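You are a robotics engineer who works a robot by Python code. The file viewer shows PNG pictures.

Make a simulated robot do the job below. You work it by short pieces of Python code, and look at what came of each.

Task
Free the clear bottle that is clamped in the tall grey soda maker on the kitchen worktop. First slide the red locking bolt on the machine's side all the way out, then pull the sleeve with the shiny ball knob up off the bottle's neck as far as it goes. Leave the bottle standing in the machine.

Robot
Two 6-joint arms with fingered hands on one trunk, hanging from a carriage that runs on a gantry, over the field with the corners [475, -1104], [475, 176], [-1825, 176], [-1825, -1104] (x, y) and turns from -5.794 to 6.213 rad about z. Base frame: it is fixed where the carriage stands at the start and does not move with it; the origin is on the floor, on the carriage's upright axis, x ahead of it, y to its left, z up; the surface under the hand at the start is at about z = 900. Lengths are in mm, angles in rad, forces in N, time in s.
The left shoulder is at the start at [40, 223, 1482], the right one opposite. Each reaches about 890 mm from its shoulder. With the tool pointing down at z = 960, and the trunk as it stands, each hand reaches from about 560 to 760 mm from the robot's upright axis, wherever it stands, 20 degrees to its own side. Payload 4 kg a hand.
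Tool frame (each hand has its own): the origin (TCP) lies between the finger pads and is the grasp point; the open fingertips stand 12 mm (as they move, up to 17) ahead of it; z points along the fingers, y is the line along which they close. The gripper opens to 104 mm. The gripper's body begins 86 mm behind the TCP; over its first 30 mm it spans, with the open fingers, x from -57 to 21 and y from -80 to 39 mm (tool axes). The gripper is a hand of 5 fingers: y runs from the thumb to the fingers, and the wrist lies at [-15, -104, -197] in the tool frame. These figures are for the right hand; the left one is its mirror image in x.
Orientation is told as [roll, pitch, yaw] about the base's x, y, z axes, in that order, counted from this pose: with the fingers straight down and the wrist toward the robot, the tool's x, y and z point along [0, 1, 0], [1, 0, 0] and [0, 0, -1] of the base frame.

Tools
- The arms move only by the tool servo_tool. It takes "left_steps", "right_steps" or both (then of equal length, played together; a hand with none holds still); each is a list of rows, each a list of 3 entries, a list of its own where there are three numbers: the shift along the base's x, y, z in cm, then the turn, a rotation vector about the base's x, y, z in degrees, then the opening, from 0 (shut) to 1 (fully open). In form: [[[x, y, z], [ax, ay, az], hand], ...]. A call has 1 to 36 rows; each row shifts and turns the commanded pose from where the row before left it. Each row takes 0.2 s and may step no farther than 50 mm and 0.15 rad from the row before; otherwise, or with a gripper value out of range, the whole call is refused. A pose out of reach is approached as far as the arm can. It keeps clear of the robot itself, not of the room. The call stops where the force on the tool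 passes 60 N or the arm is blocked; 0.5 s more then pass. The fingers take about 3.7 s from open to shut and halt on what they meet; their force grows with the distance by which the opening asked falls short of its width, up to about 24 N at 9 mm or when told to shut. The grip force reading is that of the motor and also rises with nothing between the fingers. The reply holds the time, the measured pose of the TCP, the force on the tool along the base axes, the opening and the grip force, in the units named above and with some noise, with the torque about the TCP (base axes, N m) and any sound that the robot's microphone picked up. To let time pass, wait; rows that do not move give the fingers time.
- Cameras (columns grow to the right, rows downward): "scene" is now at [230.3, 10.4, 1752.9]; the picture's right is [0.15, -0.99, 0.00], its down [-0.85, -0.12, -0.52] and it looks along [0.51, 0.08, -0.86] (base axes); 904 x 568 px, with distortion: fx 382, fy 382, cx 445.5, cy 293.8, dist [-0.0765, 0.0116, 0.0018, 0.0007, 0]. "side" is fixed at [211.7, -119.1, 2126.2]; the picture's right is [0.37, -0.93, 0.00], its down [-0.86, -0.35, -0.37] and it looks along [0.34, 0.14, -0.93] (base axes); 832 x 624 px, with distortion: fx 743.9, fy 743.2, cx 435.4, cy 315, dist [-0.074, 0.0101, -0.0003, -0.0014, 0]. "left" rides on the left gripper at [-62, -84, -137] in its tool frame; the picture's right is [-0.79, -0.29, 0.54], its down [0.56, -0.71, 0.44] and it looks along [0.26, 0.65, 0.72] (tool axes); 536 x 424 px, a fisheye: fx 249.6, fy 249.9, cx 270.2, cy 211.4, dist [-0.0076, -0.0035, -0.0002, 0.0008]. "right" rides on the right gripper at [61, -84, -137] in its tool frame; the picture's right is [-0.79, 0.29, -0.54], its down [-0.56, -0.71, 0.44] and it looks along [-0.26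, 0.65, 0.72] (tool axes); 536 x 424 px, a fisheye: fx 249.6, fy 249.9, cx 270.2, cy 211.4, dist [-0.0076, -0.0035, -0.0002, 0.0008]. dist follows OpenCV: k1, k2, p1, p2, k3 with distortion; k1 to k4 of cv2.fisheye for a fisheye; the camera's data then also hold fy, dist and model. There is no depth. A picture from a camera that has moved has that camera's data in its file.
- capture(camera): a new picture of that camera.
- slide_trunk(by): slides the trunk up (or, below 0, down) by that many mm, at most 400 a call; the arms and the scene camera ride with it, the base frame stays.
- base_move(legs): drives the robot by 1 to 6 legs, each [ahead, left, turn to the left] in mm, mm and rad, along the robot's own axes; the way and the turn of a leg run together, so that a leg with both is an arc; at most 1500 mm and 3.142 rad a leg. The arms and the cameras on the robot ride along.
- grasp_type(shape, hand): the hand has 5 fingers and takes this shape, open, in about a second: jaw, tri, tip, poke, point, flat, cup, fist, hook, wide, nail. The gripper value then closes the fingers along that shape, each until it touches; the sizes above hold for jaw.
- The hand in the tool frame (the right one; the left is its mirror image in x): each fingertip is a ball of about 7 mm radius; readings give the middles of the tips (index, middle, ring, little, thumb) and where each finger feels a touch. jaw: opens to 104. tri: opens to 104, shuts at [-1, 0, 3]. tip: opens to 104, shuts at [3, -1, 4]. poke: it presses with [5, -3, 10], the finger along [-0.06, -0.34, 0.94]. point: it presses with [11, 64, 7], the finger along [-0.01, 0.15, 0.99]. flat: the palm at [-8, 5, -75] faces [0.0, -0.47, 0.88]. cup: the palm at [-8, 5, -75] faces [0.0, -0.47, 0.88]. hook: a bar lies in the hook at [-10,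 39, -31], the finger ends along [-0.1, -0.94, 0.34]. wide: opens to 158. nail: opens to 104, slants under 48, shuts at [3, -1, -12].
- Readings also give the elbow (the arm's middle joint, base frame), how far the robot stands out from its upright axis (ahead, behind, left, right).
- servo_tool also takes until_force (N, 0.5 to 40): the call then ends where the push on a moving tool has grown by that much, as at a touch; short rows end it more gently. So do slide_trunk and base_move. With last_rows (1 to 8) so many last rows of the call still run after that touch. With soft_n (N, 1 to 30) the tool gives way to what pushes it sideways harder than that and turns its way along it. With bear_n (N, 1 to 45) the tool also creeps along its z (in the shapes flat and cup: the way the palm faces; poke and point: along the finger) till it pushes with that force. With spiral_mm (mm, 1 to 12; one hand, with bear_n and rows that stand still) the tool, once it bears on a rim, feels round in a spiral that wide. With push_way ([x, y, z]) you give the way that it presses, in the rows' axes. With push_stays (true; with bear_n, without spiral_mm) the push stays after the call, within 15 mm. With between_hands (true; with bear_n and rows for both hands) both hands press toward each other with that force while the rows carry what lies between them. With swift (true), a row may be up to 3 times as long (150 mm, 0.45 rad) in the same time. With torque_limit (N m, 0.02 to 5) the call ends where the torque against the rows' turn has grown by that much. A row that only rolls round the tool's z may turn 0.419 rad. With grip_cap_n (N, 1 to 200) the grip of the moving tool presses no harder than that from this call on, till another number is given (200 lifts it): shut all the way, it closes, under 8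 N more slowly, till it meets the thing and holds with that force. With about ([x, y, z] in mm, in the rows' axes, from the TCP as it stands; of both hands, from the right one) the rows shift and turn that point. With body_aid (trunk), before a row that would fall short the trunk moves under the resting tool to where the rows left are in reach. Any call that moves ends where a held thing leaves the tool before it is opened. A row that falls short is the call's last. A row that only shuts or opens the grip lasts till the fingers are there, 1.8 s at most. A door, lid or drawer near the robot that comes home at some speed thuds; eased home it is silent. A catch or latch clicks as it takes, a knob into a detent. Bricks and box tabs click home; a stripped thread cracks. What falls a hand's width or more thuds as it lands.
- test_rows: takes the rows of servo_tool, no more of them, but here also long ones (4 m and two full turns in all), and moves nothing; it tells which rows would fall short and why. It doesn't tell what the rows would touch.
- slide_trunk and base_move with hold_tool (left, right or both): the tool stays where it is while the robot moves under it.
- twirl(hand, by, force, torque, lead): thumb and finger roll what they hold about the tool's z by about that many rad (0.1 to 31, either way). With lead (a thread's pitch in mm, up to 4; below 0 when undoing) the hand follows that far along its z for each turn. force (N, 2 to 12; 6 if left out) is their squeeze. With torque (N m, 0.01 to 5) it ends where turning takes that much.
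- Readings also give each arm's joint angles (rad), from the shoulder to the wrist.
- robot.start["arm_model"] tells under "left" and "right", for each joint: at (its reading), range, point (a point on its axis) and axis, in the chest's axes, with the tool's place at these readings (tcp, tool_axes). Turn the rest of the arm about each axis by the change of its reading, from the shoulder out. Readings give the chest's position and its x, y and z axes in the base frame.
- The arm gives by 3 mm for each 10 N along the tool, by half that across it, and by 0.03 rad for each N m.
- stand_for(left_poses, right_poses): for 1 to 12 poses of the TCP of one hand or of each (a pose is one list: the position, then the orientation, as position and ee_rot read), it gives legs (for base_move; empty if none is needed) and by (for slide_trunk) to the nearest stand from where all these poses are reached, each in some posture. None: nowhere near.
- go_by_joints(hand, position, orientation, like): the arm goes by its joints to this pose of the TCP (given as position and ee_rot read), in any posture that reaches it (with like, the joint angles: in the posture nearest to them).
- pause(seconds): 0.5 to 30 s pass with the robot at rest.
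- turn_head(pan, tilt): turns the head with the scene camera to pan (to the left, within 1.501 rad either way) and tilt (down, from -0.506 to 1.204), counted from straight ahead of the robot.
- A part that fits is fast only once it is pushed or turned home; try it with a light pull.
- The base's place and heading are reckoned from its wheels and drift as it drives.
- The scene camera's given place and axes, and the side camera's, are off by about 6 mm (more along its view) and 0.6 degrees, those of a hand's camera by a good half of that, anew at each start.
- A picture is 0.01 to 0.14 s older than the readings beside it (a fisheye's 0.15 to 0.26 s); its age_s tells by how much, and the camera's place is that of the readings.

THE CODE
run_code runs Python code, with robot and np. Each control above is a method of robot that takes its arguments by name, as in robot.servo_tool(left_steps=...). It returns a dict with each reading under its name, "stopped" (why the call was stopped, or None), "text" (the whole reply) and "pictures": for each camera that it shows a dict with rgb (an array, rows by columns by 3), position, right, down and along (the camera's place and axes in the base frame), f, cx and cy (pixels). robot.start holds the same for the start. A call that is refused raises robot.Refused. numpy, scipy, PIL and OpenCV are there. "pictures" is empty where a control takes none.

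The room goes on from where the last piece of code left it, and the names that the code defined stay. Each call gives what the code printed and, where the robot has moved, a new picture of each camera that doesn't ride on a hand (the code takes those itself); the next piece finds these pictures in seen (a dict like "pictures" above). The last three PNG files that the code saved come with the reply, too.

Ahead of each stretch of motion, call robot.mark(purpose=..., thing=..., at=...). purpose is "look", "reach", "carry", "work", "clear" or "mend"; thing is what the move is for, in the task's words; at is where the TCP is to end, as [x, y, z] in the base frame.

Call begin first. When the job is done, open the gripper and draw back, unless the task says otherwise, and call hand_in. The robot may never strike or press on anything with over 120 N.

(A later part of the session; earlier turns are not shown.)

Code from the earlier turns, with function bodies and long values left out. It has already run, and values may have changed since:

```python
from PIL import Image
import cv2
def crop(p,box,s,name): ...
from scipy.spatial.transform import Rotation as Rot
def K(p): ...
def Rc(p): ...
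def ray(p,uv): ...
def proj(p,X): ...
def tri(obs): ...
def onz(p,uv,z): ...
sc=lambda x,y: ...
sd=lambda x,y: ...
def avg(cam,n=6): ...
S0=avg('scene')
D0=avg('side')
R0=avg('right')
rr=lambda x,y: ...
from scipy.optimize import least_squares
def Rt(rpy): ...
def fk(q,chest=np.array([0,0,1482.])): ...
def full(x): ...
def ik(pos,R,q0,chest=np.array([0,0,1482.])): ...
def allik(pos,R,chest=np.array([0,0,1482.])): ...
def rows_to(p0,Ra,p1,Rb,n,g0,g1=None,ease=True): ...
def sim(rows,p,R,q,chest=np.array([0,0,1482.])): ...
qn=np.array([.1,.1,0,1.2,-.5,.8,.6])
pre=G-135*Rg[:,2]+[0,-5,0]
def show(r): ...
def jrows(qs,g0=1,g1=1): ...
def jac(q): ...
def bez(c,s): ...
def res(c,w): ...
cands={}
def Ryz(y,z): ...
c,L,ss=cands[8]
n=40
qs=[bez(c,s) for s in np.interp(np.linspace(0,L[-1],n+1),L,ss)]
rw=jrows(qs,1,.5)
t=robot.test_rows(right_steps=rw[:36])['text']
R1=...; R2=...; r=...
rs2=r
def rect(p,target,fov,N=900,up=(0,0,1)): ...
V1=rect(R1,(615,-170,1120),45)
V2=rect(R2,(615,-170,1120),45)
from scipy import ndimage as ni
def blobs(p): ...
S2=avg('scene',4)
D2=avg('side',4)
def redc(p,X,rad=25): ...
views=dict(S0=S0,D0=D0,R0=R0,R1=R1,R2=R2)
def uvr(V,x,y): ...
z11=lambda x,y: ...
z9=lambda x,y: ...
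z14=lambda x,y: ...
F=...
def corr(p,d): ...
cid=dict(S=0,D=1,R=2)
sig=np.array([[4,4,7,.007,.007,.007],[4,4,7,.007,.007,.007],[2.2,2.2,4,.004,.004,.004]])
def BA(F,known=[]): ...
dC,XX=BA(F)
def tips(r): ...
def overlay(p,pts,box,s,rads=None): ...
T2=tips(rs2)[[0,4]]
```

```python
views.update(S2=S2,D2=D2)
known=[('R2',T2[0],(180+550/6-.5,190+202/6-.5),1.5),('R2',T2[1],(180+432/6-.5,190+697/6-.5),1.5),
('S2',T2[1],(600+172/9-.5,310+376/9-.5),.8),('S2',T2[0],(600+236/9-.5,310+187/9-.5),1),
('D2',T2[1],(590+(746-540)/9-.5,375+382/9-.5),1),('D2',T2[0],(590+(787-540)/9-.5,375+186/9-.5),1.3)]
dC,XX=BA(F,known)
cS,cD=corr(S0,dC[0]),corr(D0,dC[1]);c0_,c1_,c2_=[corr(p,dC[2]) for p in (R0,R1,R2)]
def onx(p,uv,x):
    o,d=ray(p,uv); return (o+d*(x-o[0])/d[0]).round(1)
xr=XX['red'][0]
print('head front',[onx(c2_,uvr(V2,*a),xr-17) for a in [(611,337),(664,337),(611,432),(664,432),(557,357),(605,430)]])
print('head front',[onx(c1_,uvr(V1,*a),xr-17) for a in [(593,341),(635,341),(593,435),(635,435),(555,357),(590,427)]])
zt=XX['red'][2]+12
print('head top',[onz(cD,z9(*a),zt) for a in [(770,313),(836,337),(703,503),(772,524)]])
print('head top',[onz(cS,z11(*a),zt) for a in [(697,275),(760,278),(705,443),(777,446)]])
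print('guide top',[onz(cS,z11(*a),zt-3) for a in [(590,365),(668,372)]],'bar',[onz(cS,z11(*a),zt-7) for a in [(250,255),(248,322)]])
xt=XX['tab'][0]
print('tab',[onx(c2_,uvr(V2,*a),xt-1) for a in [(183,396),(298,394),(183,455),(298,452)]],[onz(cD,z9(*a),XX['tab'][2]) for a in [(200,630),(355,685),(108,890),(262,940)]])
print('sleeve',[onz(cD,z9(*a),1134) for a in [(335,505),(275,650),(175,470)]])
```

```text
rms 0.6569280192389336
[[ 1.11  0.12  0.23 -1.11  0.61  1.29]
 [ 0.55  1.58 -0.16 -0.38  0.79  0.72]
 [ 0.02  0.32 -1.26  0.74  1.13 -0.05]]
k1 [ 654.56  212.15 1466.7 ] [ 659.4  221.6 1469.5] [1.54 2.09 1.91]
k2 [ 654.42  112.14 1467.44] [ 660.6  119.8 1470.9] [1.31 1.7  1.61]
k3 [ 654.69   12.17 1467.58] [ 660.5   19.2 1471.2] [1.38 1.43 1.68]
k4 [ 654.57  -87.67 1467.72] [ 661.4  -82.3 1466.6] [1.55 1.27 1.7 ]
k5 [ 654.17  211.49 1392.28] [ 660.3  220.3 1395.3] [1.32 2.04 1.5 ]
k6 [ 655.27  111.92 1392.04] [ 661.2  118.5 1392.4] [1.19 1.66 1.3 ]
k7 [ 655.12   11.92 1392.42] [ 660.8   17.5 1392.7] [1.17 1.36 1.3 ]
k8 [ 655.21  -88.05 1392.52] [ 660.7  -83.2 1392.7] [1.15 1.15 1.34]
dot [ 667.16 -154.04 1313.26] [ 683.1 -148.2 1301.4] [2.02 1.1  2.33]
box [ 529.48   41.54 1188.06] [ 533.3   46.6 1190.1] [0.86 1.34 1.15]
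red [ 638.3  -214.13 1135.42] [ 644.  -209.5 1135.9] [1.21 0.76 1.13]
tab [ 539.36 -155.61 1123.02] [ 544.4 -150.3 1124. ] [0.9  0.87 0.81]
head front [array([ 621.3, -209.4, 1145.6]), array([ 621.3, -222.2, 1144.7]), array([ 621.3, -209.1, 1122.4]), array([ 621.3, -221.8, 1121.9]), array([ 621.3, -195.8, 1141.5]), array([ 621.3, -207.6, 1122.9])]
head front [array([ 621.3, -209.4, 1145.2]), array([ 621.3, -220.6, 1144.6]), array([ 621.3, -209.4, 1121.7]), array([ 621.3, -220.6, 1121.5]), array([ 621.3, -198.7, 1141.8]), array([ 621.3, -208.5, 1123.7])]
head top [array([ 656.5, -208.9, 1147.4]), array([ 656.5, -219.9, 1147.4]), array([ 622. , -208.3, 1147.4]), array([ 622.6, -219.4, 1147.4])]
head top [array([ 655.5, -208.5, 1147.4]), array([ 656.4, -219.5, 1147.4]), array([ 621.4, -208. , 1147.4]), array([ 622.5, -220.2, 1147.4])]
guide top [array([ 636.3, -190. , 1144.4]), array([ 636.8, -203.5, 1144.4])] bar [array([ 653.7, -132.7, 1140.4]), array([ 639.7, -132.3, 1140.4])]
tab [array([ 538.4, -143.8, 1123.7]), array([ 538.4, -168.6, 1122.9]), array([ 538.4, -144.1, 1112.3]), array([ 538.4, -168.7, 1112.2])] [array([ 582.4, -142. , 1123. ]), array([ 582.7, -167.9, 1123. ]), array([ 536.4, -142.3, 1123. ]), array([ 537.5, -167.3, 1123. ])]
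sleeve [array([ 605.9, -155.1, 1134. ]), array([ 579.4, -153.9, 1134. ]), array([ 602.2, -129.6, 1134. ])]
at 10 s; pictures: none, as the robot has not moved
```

```python
def Rpinch(dtool,dworld,heading):
    A=Ryz(dtool,[0,0,1]);d=np.array(dworld,float);d/=np.linalg.norm(d)
    h=np.array([np.cos(np.radians(heading)),np.sin(np.radians(heading)),0]);h[2]=-(h@d)/d[2]
    return Ryz(d,h)@A.T
Rb=Rpinch([6.3,38,0],[np.sin(np.radians(7)),0,np.cos(np.radians(7))],20)
Gb=np.array([635,-214.6,1133.6])-Rb@np.array([3.1,-1,4])
print(Gb,Rb,ik(Gb,Rb,qn),ik(Gb+[0,-60,0],Rb,qn))
def pose(r): return np.array(r['right_position']),Rt(r['right_ee_rot'])
p,R=pose(r)
rw=rows_to(p,R,Gb,Rb,9,.5,.44)
t=robot.test_rows(right_steps=rw+rows_to(Gb,Rb,Gb+[0,-65,0],Rb,3,.3))['text'];print(t)
assert t.startswith('every')
robot.mark(purpose='reach',thing='red locking bolt',at=Gb.round().tolist())
r=robot.servo_tool(right_steps=rw);show(r);print(tips(r)[[0,4]])
R3=avg('right',4);S3=avg('scene',3);D3=avg('side',3)
V3=rect(corr(R3,dC[2]),(630,-205,1130),50)
Image.fromarray(V3['rgb']).save('a.png')
crop(S3,(535,250,635,350),9,'b.png');crop(D3,(540,280,650,390),8,'c.png')
print(redc(R3,XX['red'],40),proj(corr(R3,dC[2]),[638.5,-214.5,1133.5]))
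```

```text
[ 632.41 -218.99 1134.4 ] [[-0.31  0.18  0.93]
 [ 0.93 -0.15  0.34]
 [ 0.2   0.97 -0.11]] (array([ 0.21,  0.  ,  0.  ,  1.08, -0.25,  0.82,  0.51]), np.float64(1.0794433773800394e-12)) (array([ 0.23,  0.12,  0.  ,  1.03, -0.19,  0.86,  0.58]), np.float64(1.5590003915920194e-12))
every row is in reach
right fingertips at the last pose, as now bent (base frame): [[640.0, -280.0, 1167.0], [592.0, -308.0, 1135.0], [588.0, -326.0, 1130.0], [586.0, -342.0, 1124.0], [630.0, -278.0, 1102.0]]
stopped: None
time_s: 12.3
right_position: [631.8, -217.4, 1135.0]
right_ee_rot: [1.037, -1.333, -0.703]
right_force: [-0.4, 0.6, 0.7]
right_moment: [-0.02, 0.0, 0.0]
right_opening: 46.2
right_grasp_force: 0.1
right_shape: tip
right_fingertips: [[7.6, 29.8, 4.2], [-10.3, -4.0, -47.3], [-25.4, -7.3, -54.9], [-41.8, -10.1, -60.9], [0.3, -30.7, 3.2]]
right_joint angles: [0.209, -0.002, 0.0, 1.087, -0.248, 0.81, 0.504]
right_elbow: [140.7, -221.7, 1151.3]
right joints allow a turn about the tool's z of: [0.698, -3.665]
trunk travel left (down, up): [-735.0, 65.0]
robot x, y, heading: [-0.8, 4.0, -0.0]
chest position: [0.3, 0.0, 1482.3]
[[ 638.73 -213.46 1165.  ]
 [ 629.18 -211.37 1104.84]]
(np.float64(263.9506578947368), np.float64(258.7763157894737)) [[261.47 262.3 ]]
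at 12 s; pictures: scene, side, a.png, b.png, c.png
```

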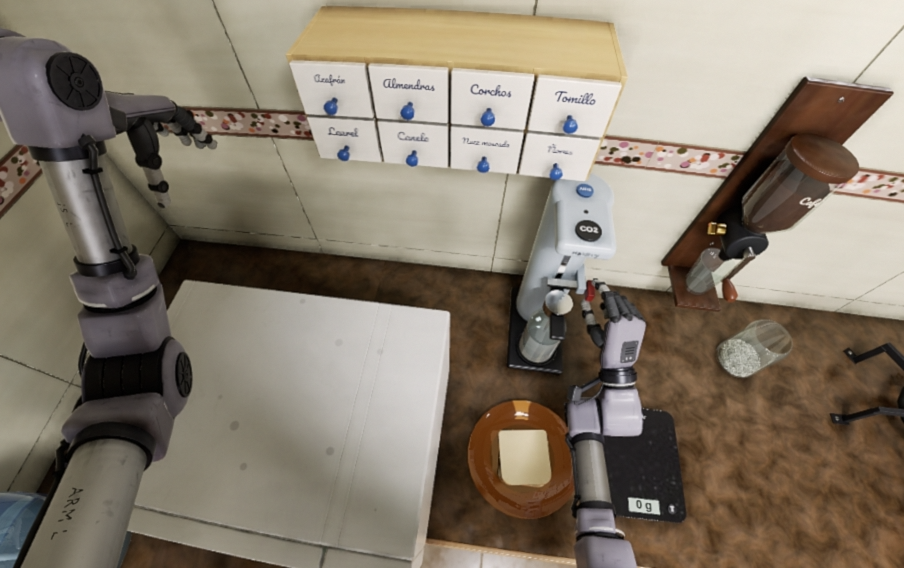

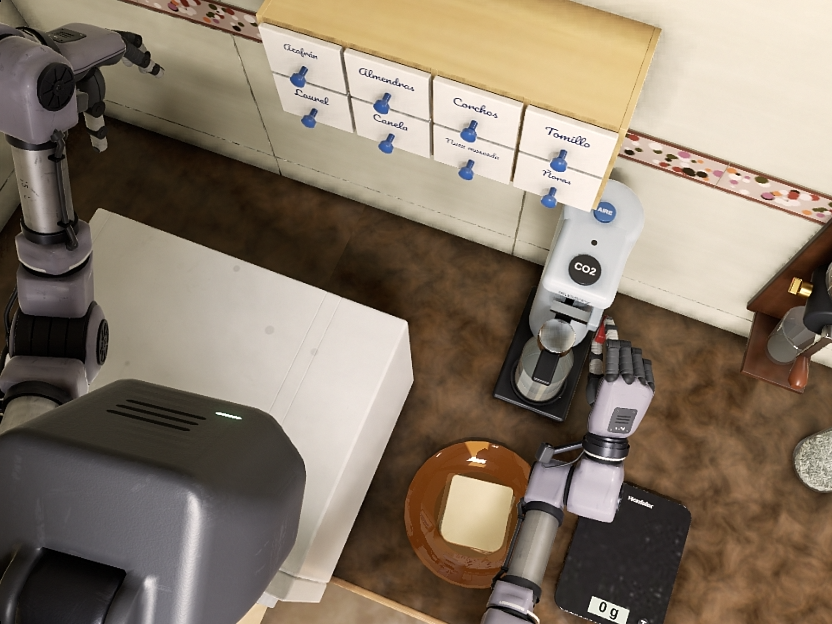

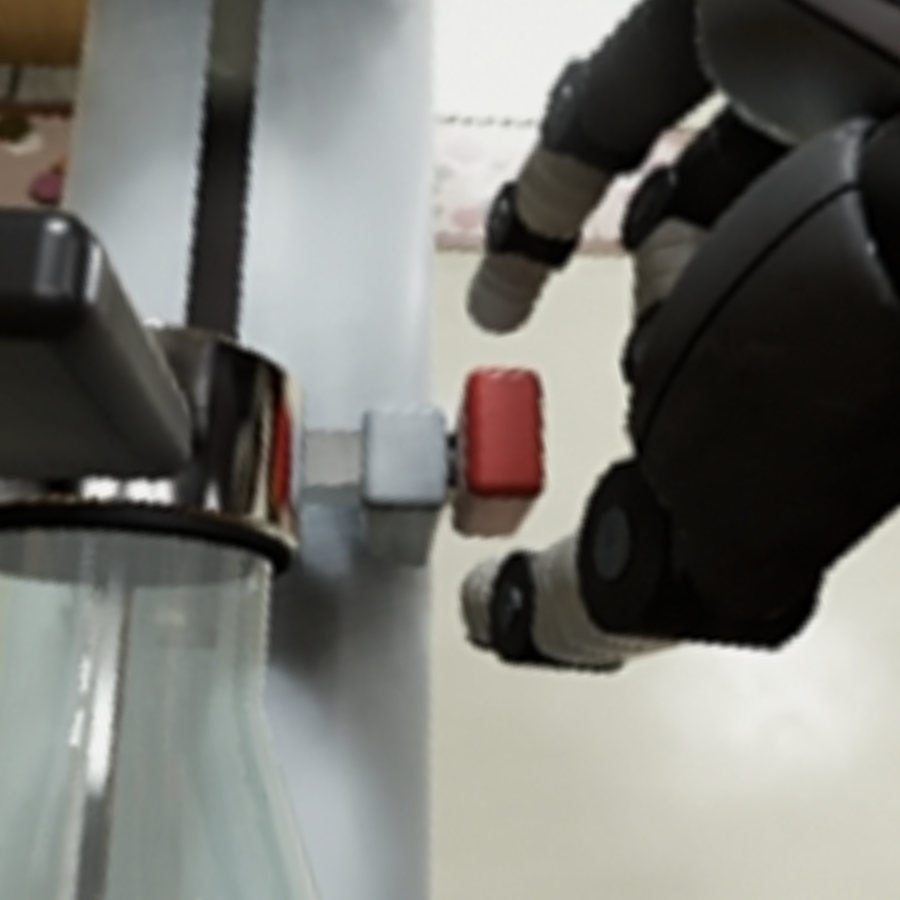

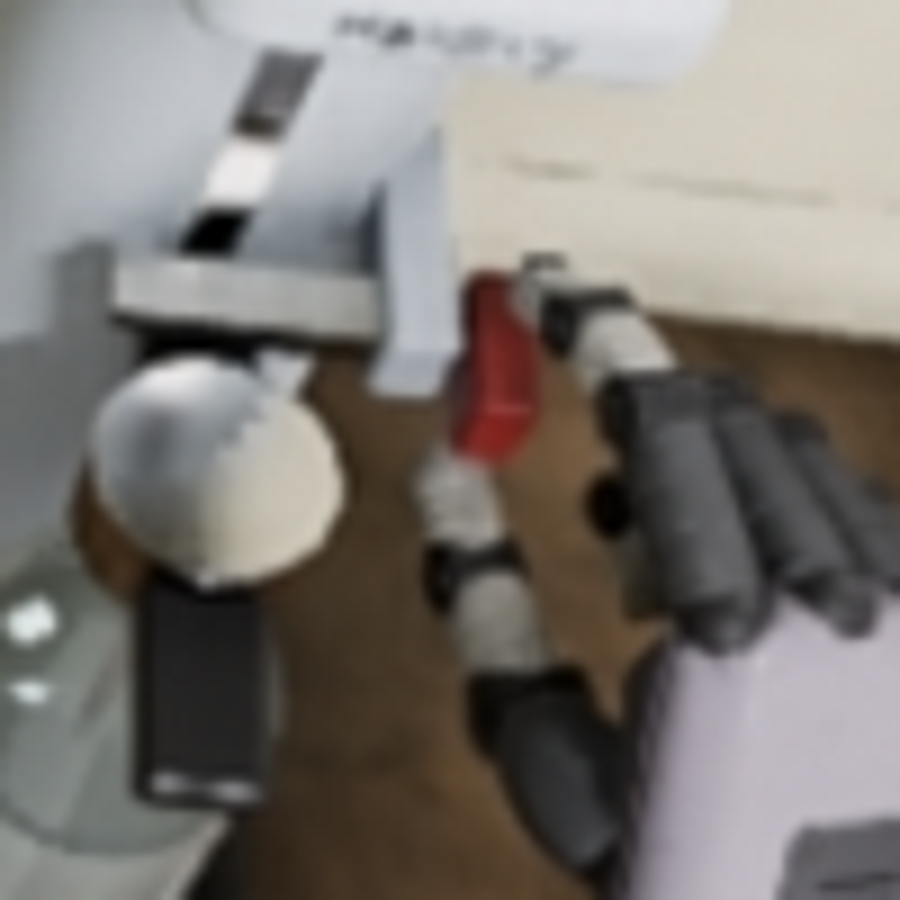

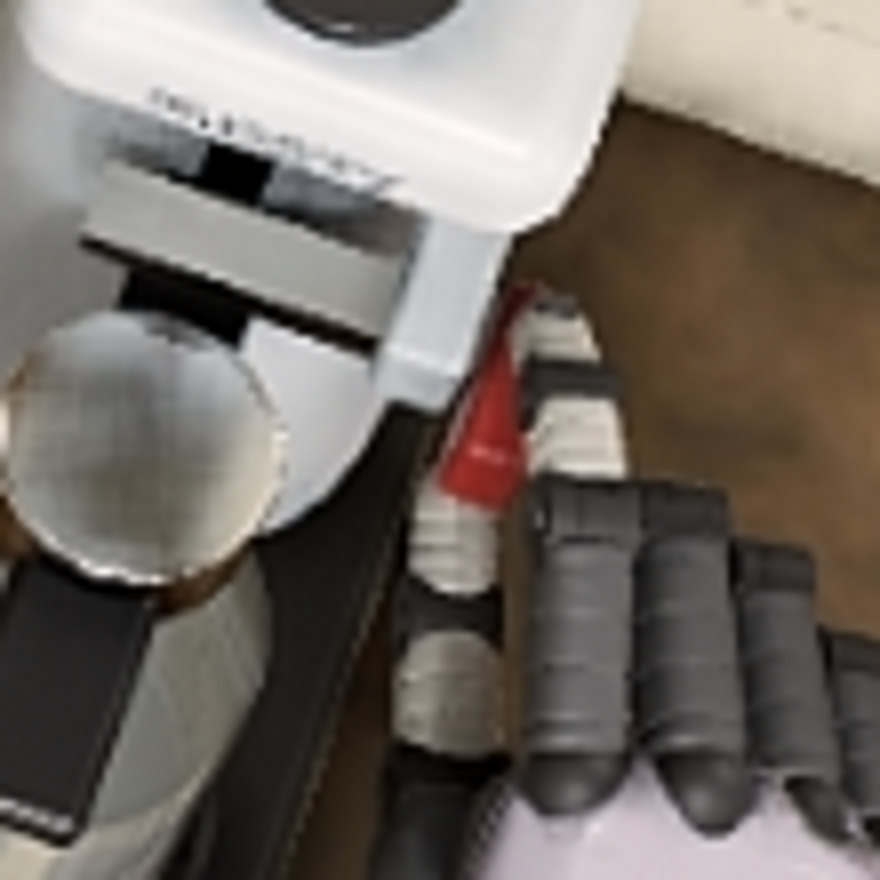

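```python
Z=[0,0,0]
r=robot.servo_tool(right_steps=[[[0.05,-0.07,0],Z,.38],[Z,Z,.08],[Z,Z,.08],[Z,Z,.08]]);show(r);print(tips(r)[[0,4]])
R4=avg('right',3)
Image.fromarray(rect(corr(R4,dC[2]),(630,-205,1130),50)['rgb']).save('a.png')
```

```text
stopped: None
time_s: 14.5
right_position: [634.2, -218.5, 1133.9]
right_ee_rot: [1.039, -1.333, -0.71]
right_force: [1.3, 0.5, 0.5]
right_mean force: [0.93, 1.77, 0.13]
right_moment: [0.11, 0.01, -0.01]
right_opening: 19.7
right_grasp_force: 23.4
right_shape: tip
right_fingertips: [[7.2, 13.8, 3.1], [-9.1, -4.5, -55.8], [-27.4, -6.6, -63.0], [-41.6, -10.3, -67.7], [-1.2, -17.9, 2.5]]
right_touch: [[6.9, 10.3, 2.8], -, -, -, [0.2, -14.1, 2.0]]
right_joint angles: [0.215, -0.002, 0.0, 1.08, -0.244, 0.812, 0.504]
right_elbow: [140.7, -223.1, 1156.1]
right joints allow a turn about the tool's z of: [0.698, -3.665]
trunk travel left (down, up): [-735.0, 65.0]
robot x, y, heading: [-0.8, 4.0, -0.0]
chest position: [0.3, 0.2, 1482.3]
[[ 637.37 -212.89 1148.4 ]
 [ 633.71 -216.04 1115.96]]
at 15 s; pictures: scene, side, a.png
```

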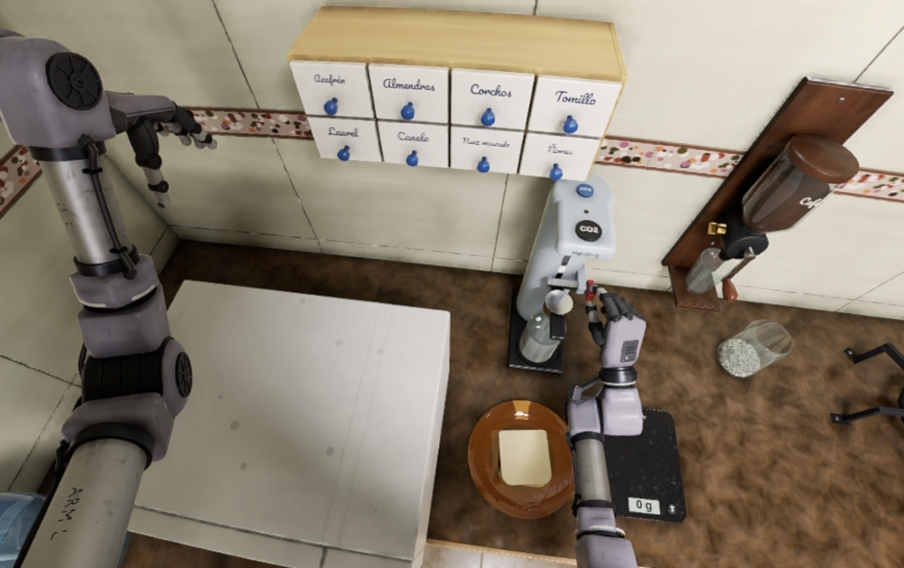

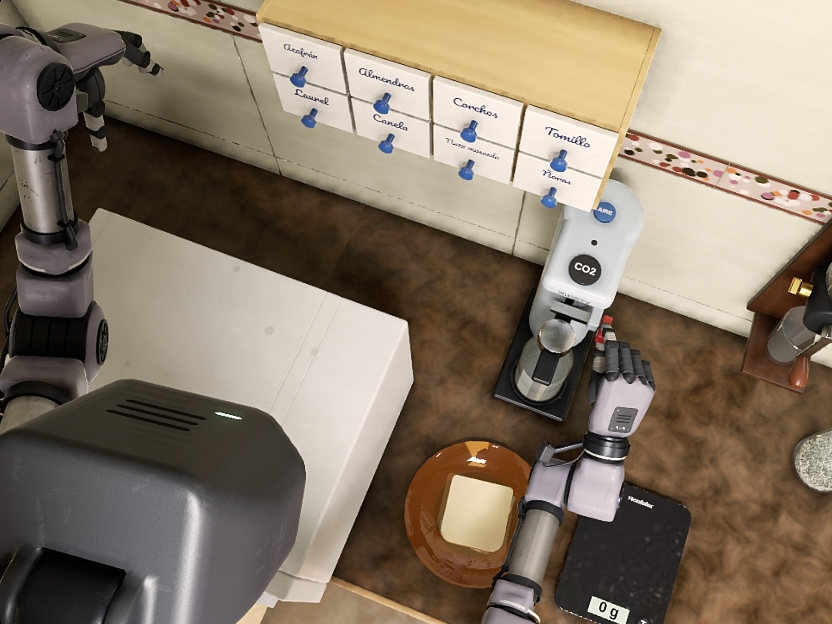

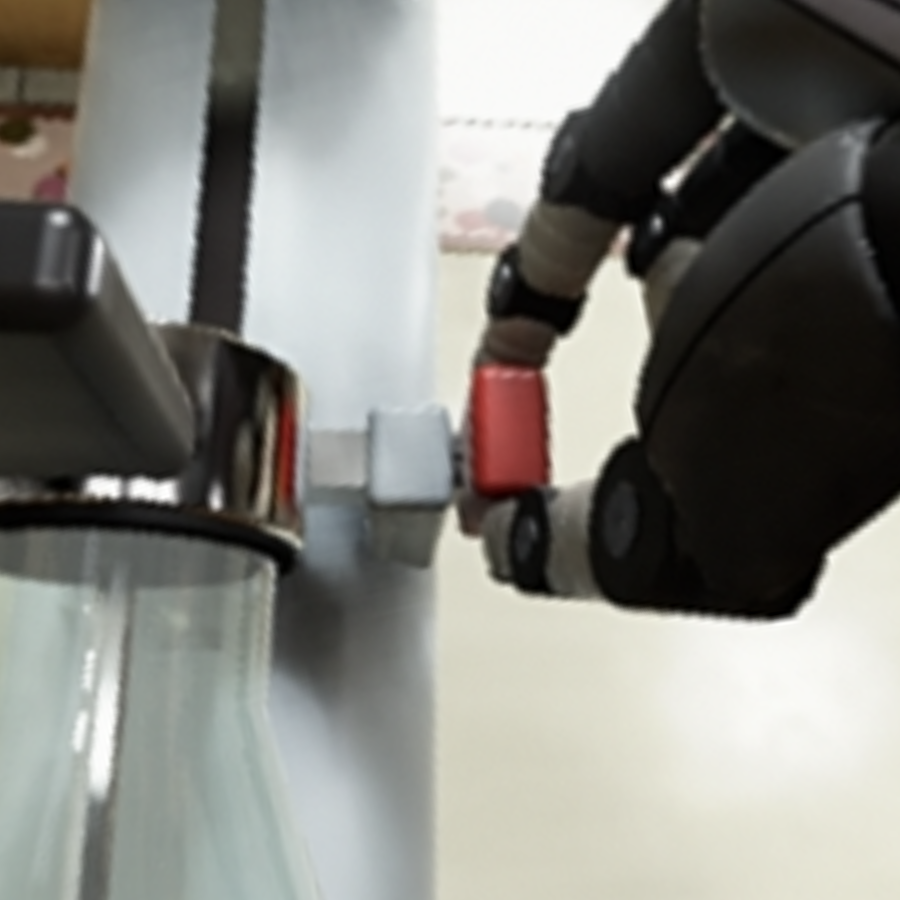

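```python
pb0,_=pose(r)
robot.mark(purpose='work',thing='red locking bolt',at=(pb0+[0,-50,0]).round().tolist())
rw=[[[0,-d,0],Z,.08] for d in [.2,.3]+[.4]*7+[.25]+[.15]*18]
r=robot.servo_tool(right_steps=rw,until_force=8);show(r);print(tips(r)[[0,4]],pose(r)[0]-pb0)
R5=avg('right',3);S5=avg('scene',3);D5=avg('side',3)
Image.fromarray(rect(corr(R5,dC[2]),(630,-215,1130),55)['rgb']).save('a.png')
crop(S5,(535,250,635,350),9,'b.png');crop(D5,(540,280,650,390),8,'c.png')
```

```text
stopped: None
time_s: 20.6
right_position: [635.3, -277.2, 1133.7]
right_ee_rot: [1.041, -1.336, -0.708]
right_force: [2.1, 8.0, -0.4]
right_moment: [-0.01, -0.08, 0.06]
right_opening: 19.0
right_grasp_force: 23.7
right_shape: tip
right_fingertips: [[7.2, 13.8, 3.1], [-9.5, -3.5, -58.7], [-27.4, -5.0, -65.4], [-42.9, -7.4, -69.5], [-0.1, -18.1, 2.8]]
right_touch: [[5.5, 10.4, 3.7], -, -, -, [0.4, -14.4, 2.1]]
right_joint angles: [0.237, 0.115, 0.0, 1.025, -0.194, 0.86, 0.574]
right_elbow: [152.0, -264.1, 1162.7]
right joints allow a turn about the tool's z of: [0.698, -3.84]
trunk travel left (down, up): [-735.0, 65.0]
robot x, y, heading: [-0.8, 4.0, -0.0]
chest position: [1.3, -0.1, 1482.8]
[[ 638.41 -271.55 1148.2 ]
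 [ 634.75 -273.61 1115.75]] [  1.1 -58.7  -0.2]
at 21 s; pictures: scene, side, a.png, b.png, c.png
```

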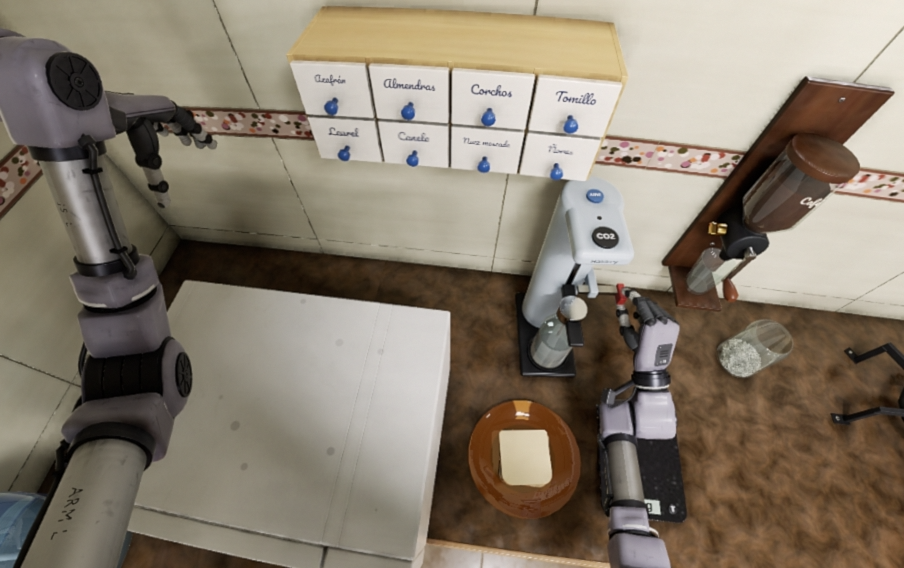

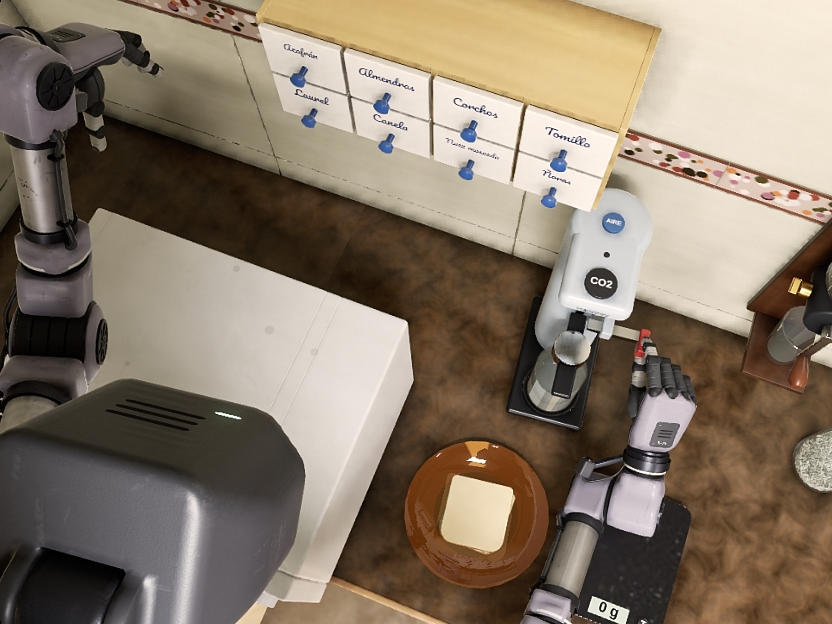

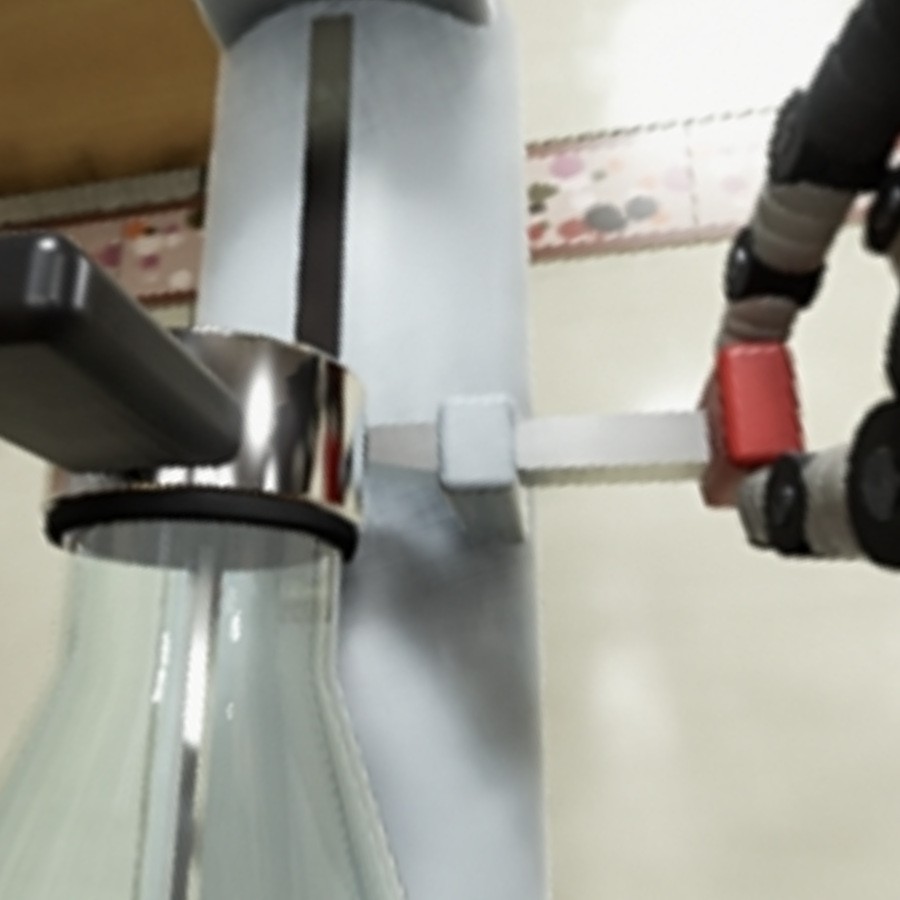

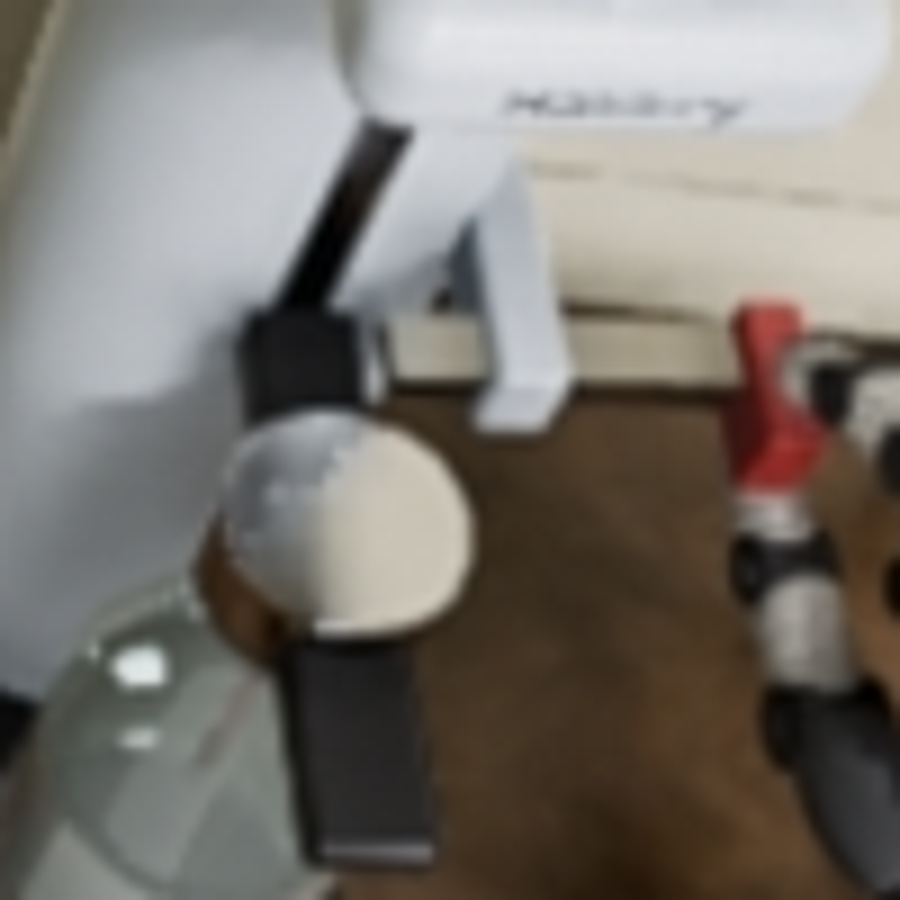

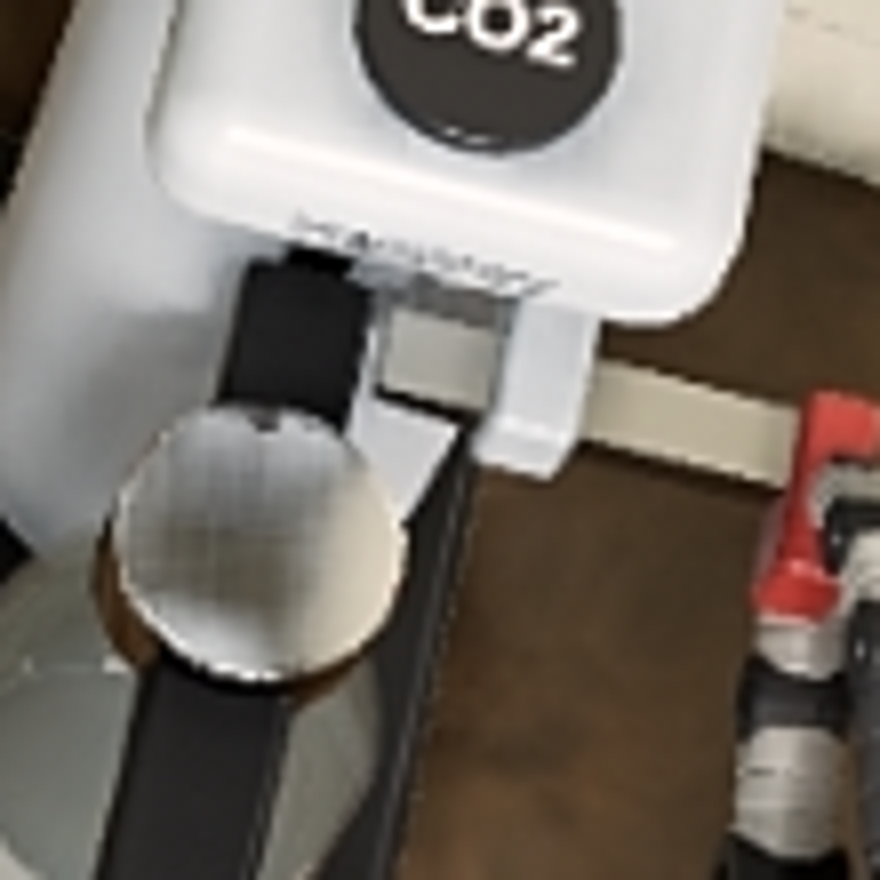

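```python
crop(S5,(480,160,660,390),5,'a.png')
crop(D5,(480,170,680,440),5,'b.png')
Image.fromarray(rect(corr(R5,dC[2]),(640,-185,1160),100)['rgb']).save('c.png')
```

```text
at 21 s; pictures: a.png, b.png, c.png
```

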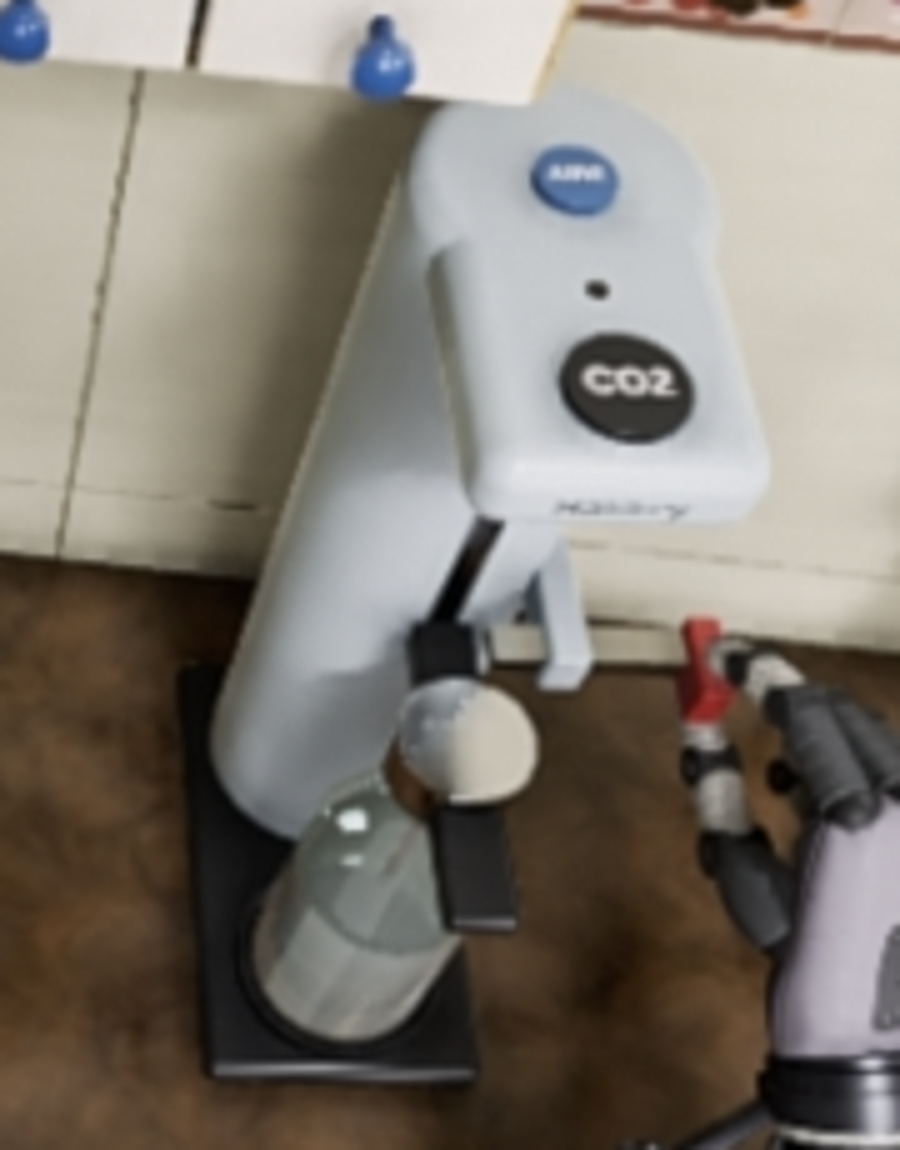

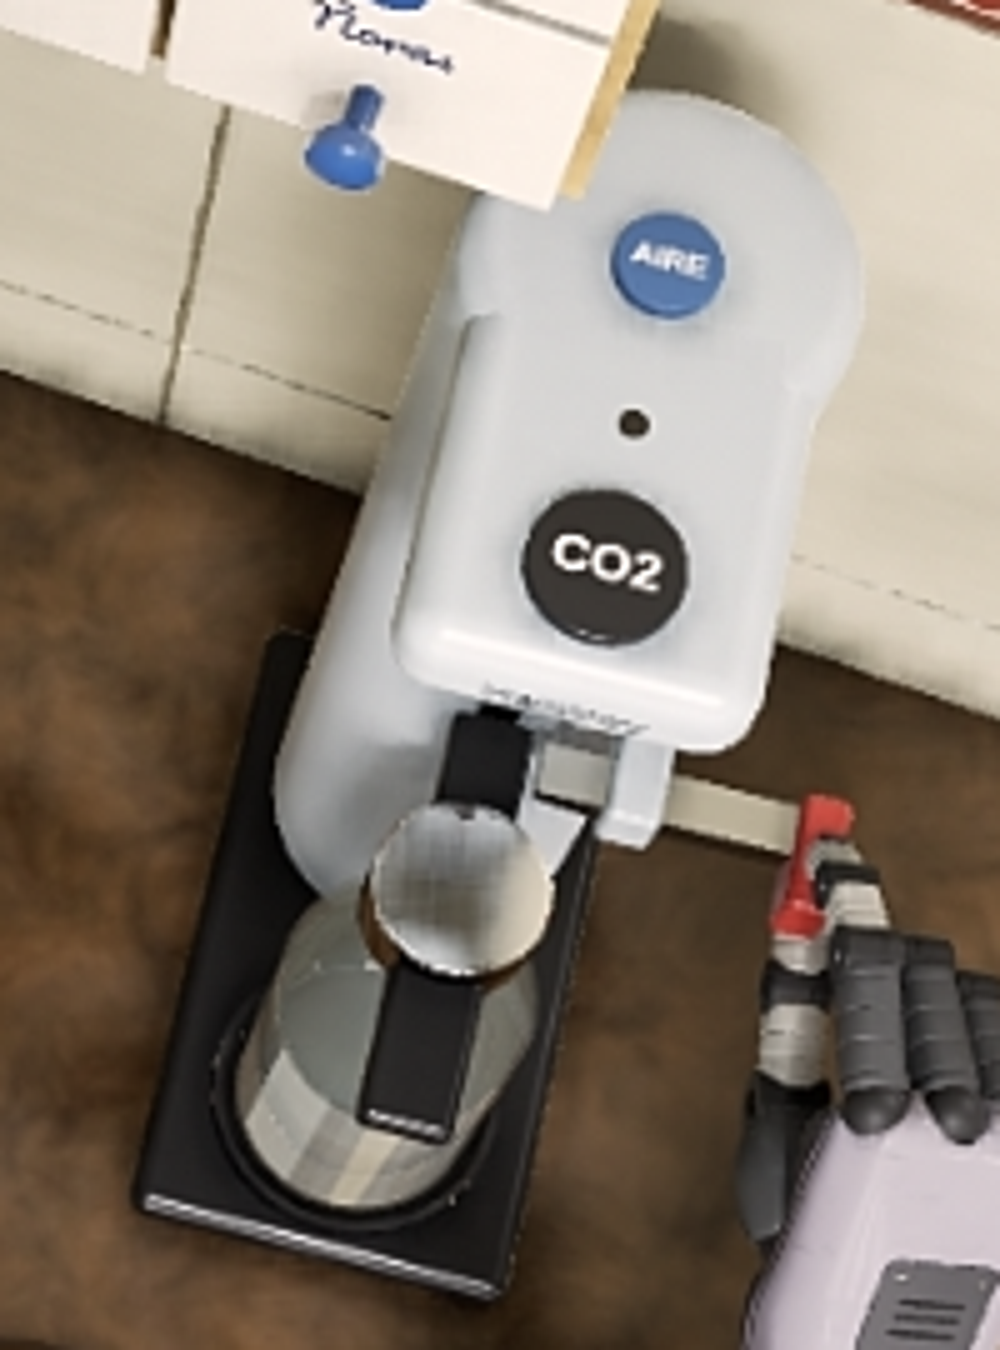

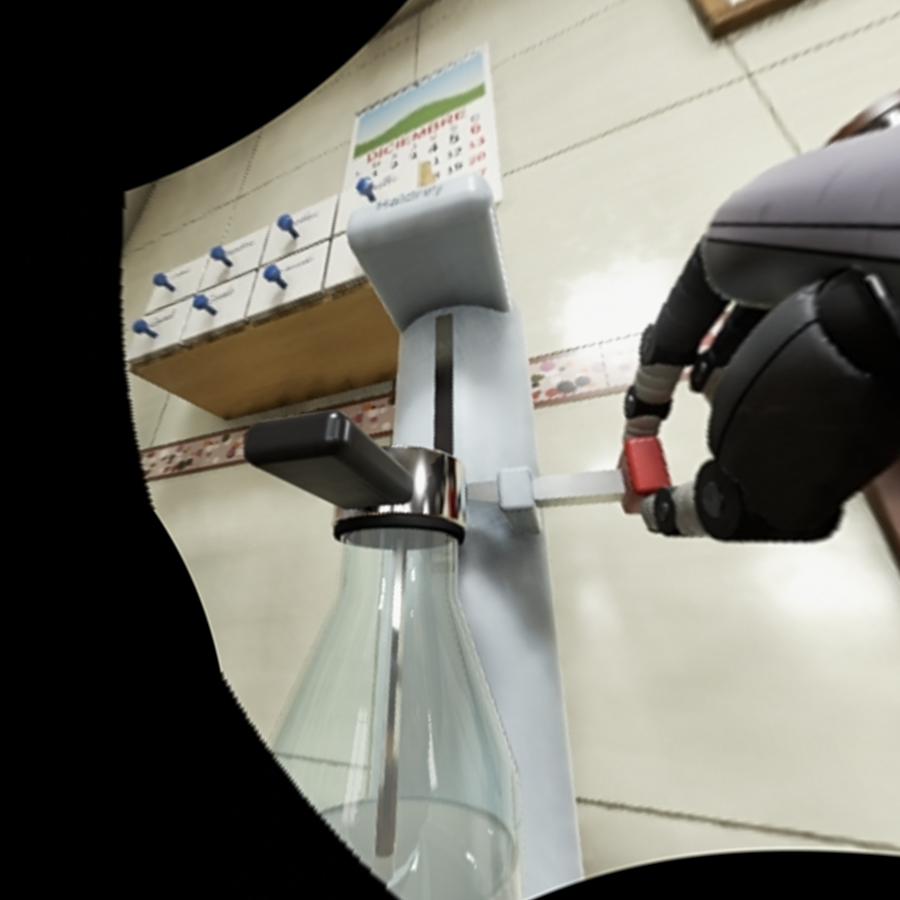

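```python
cS5=corr(S5,dC[0]);c5=corr(R5,dC[2])
fe={'co2':((543,349),(526,495),(627,385),(606,563),1317),'aire':((526,150),(625,208),(576,176),(668,261),1317),'dot':((530,258),(571,363),(597,290),(634,423),1313),
'tab':((388,886),(308,1053),(483,924),(405,1121),1123),'ball':((396,710),(385,831),(468,740),(462,888),1134),'baseL':((146,1027),(75,1125),(213,1070),(143,1200),915),'baseR':((408,1058),(413,1250),(475,1074),(496,1289),915)}
for n,(a,b,c,d,z) in fe.items():
    A=onz(cD,sd(*b)[1],z);Bn=onz(cD,sd(*d)[1],z);A2=onz(cS,sc(*a)[1],z);B2=onz(cS5,sc(*c)[1],z)
    print(n,A,Bn,Bn-A,'|',B2,B2-A2)
z8=lambda x,y:(540+(x+.5)/8-.5,280+(y+.5)/8-.5)
print('bar end before',onz(cD,z8(85,230),1139),'after',onz(cD,z8(383,385),1139))
print('guide before',onz(cD,z8(420,368),1143),'after',onz(cD,z8(535,438),1143))
print('arm right edge',onz(cD,z8(357,370),1125),'left',onz(cD,z8(228,350),1125))
```

```text
co2 [ 626.4 -154.2 1317. ] [ 616.3 -177.4 1317. ] [-10.1 -23.2   0. ] | [ 617.  -177.6 1317. ] [-10.2 -23.4   0. ]
aire [ 711.2 -154.  1317. ] [ 700.8 -168.2 1317. ] [-10.4 -14.2   0. ] | [ 702.3 -168.8 1317. ] [ -9.3 -14.6   0. ]
dot [ 666.9 -154.1 1313. ] [ 656.9 -173.3 1313. ] [-10.  -19.2   0. ] | [ 657.6 -173.2 1313. ] [-10.3 -19.2   0. ]
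tab [ 538.9 -155.8 1123. ] [ 530.1 -187.4 1123. ] [ -8.8 -31.6   0. ] | [ 529.3 -187.5 1123. ] [-10.5 -32.9   0. ]
ball [ 605.6 -154.9 1134. ] [ 597.3 -180.6 1134. ] [ -8.3 -25.7   0. ] | [ 598.1 -181.2 1134. ] [ -9.2 -25.6   0. ]
baseL [555.2 -97.4 915. ] [ 539.2 -127.4  915. ] [-16. -30.   0.] | [ 538.8 -126.   915. ] [-16.6 -30.2   0. ]
baseR [ 555.9 -217.   915. ] [ 553.4 -247.   915. ] [ -2.5 -30.    0. ] | [ 552.3 -245.6  915. ] [ -3.8 -29.4   0. ]
bar end before [ 640.1 -133.1 1139. ] after [ 631.5 -192.  1139. ]
guide before [ 635.2 -196.9 1143. ] after [ 630.1 -219.8 1143. ]
arm right edge [ 638.5 -187.7 1125. ] left [ 633.6 -164.7 1125. ]
at 21 s; pictures: none, as the robot has not moved
```

```python
ub=np.array([0.11,-0.994,0]);pb1,_=pose(r)
robot.mark(purpose='mend',thing='red locking bolt',at=(pb1-4*ub).round().tolist())
r=robot.servo_tool(right_steps=[[(-ub*.15).tolist(),Z,.08]]*3+[[Z,Z,.08]]*2);show(r);print(pose(r)[0]-pb1)
R6=avg('right',3)
a=rect(corr(R5,dC[2]),(630,-235,1130),40)['rgb'][300:600];b=rect(corr(R6,dC[2]),(630,-235,1130),40)['rgb'][300:600]
Image.fromarray(np.vstack([a,b])).save('a.png')
```

```text
stopped: None
time_s: 21.7
right_position: [634.0, -277.5, 1134.4]
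right_ee_rot: [1.039, -1.333, -0.706]
right_force: [4.7, 2.2, 0.0]
right_mean force: [5.17, 1.72, -0.3]
right_moment: [0.06, -0.03, 0.0]
right_opening: 18.8
right_grasp_force: 23.8
right_shape: tip
right_fingertips: [[7.2, 13.8, 3.1], [-9.5, -3.5, -58.7], [-27.4, -5.0, -65.4], [-42.9, -7.4, -69.5], [-1.2, -18.1, 2.3]]
right_touch: [[5.4, 10.2, 4.3], -, -, -, [-0.1, -14.6, 1.8]]
right_joint angles: [0.232, 0.11, 0.0, 1.033, -0.194, 0.853, 0.569]
right_elbow: [149.4, -262.8, 1156.5]
right joints allow a turn about the tool's z of: [0.698, -3.84]
trunk travel left (down, up): [-735.0, 65.0]
robot x, y, heading: [-0.8, 3.9, -0.0]
chest position: [0.3, -1.2, 1483.0]
[-1.3 -0.3  0.7]
at 22 s; pictures: scene, side, a.png
```

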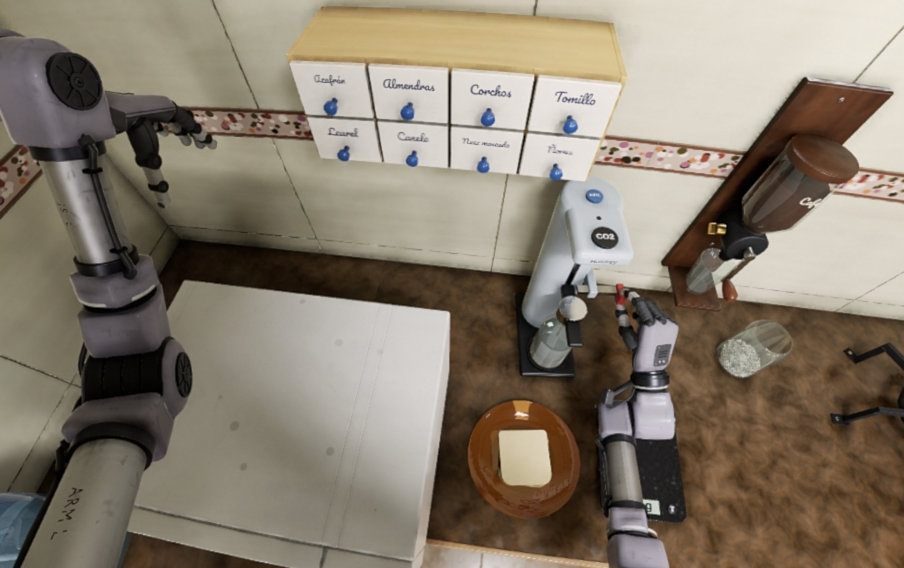

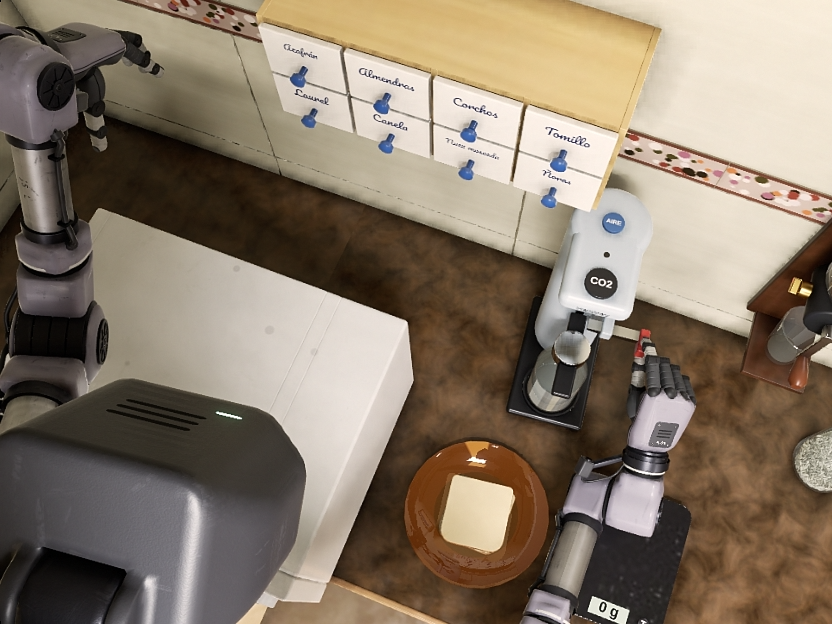

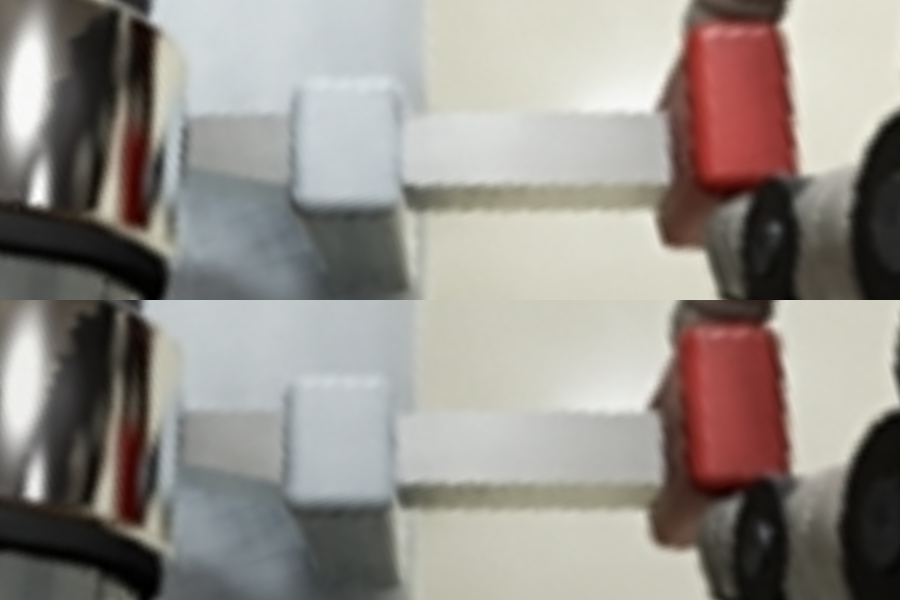

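```python
r=robot.servo_tool(right_steps=[[[0.015,.16,0],Z,.08]]*4+[[Z,Z,.08]]*2);show(r);print(pose(r)[0]-pb1)
R7=avg('right',3)
c=rect(corr(R7,dC[2]),(630,-235,1130),40)['rgb'][300:600]
Image.fromarray(np.vstack([a,b,c])).save('a.png')
```

```text
stopped: None
time_s: 23.0
right_position: [634.1, -272.4, 1133.9]
right_ee_rot: [1.043, -1.333, -0.71]
right_force: [1.6, -0.6, 0.2]
right_mean force: [1.47, -0.73, -0.11]
right_moment: [0.14, -0.06, 0.03]
right_opening: 18.8
right_grasp_force: 24.4
right_shape: tip
right_fingertips: [[7.2, 13.8, 3.1], [-9.5, -3.5, -58.7], [-27.4, -5.0, -65.4], [-42.9, -7.4, -69.5], [-1.2, -18.1, 2.3]]
right_touch: [[6.0, 10.0, 4.2], -, -, -, [0.7, -14.0, 2.2]]
right_joint angles: [0.23, 0.101, 0.0, 1.037, -0.197, 0.852, 0.564]
right_elbow: [148.1, -258.9, 1156.9]
right joints allow a turn about the tool's z of: [0.698, -3.84]
trunk travel left (down, up): [-735.0, 65.0]
robot x, y, heading: [-0.8, 4.0, -0.0]
chest position: [0.1, -1.3, 1483.0]
[-1.2  4.8  0.2]
at 23 s; pictures: scene, side, a.png
```

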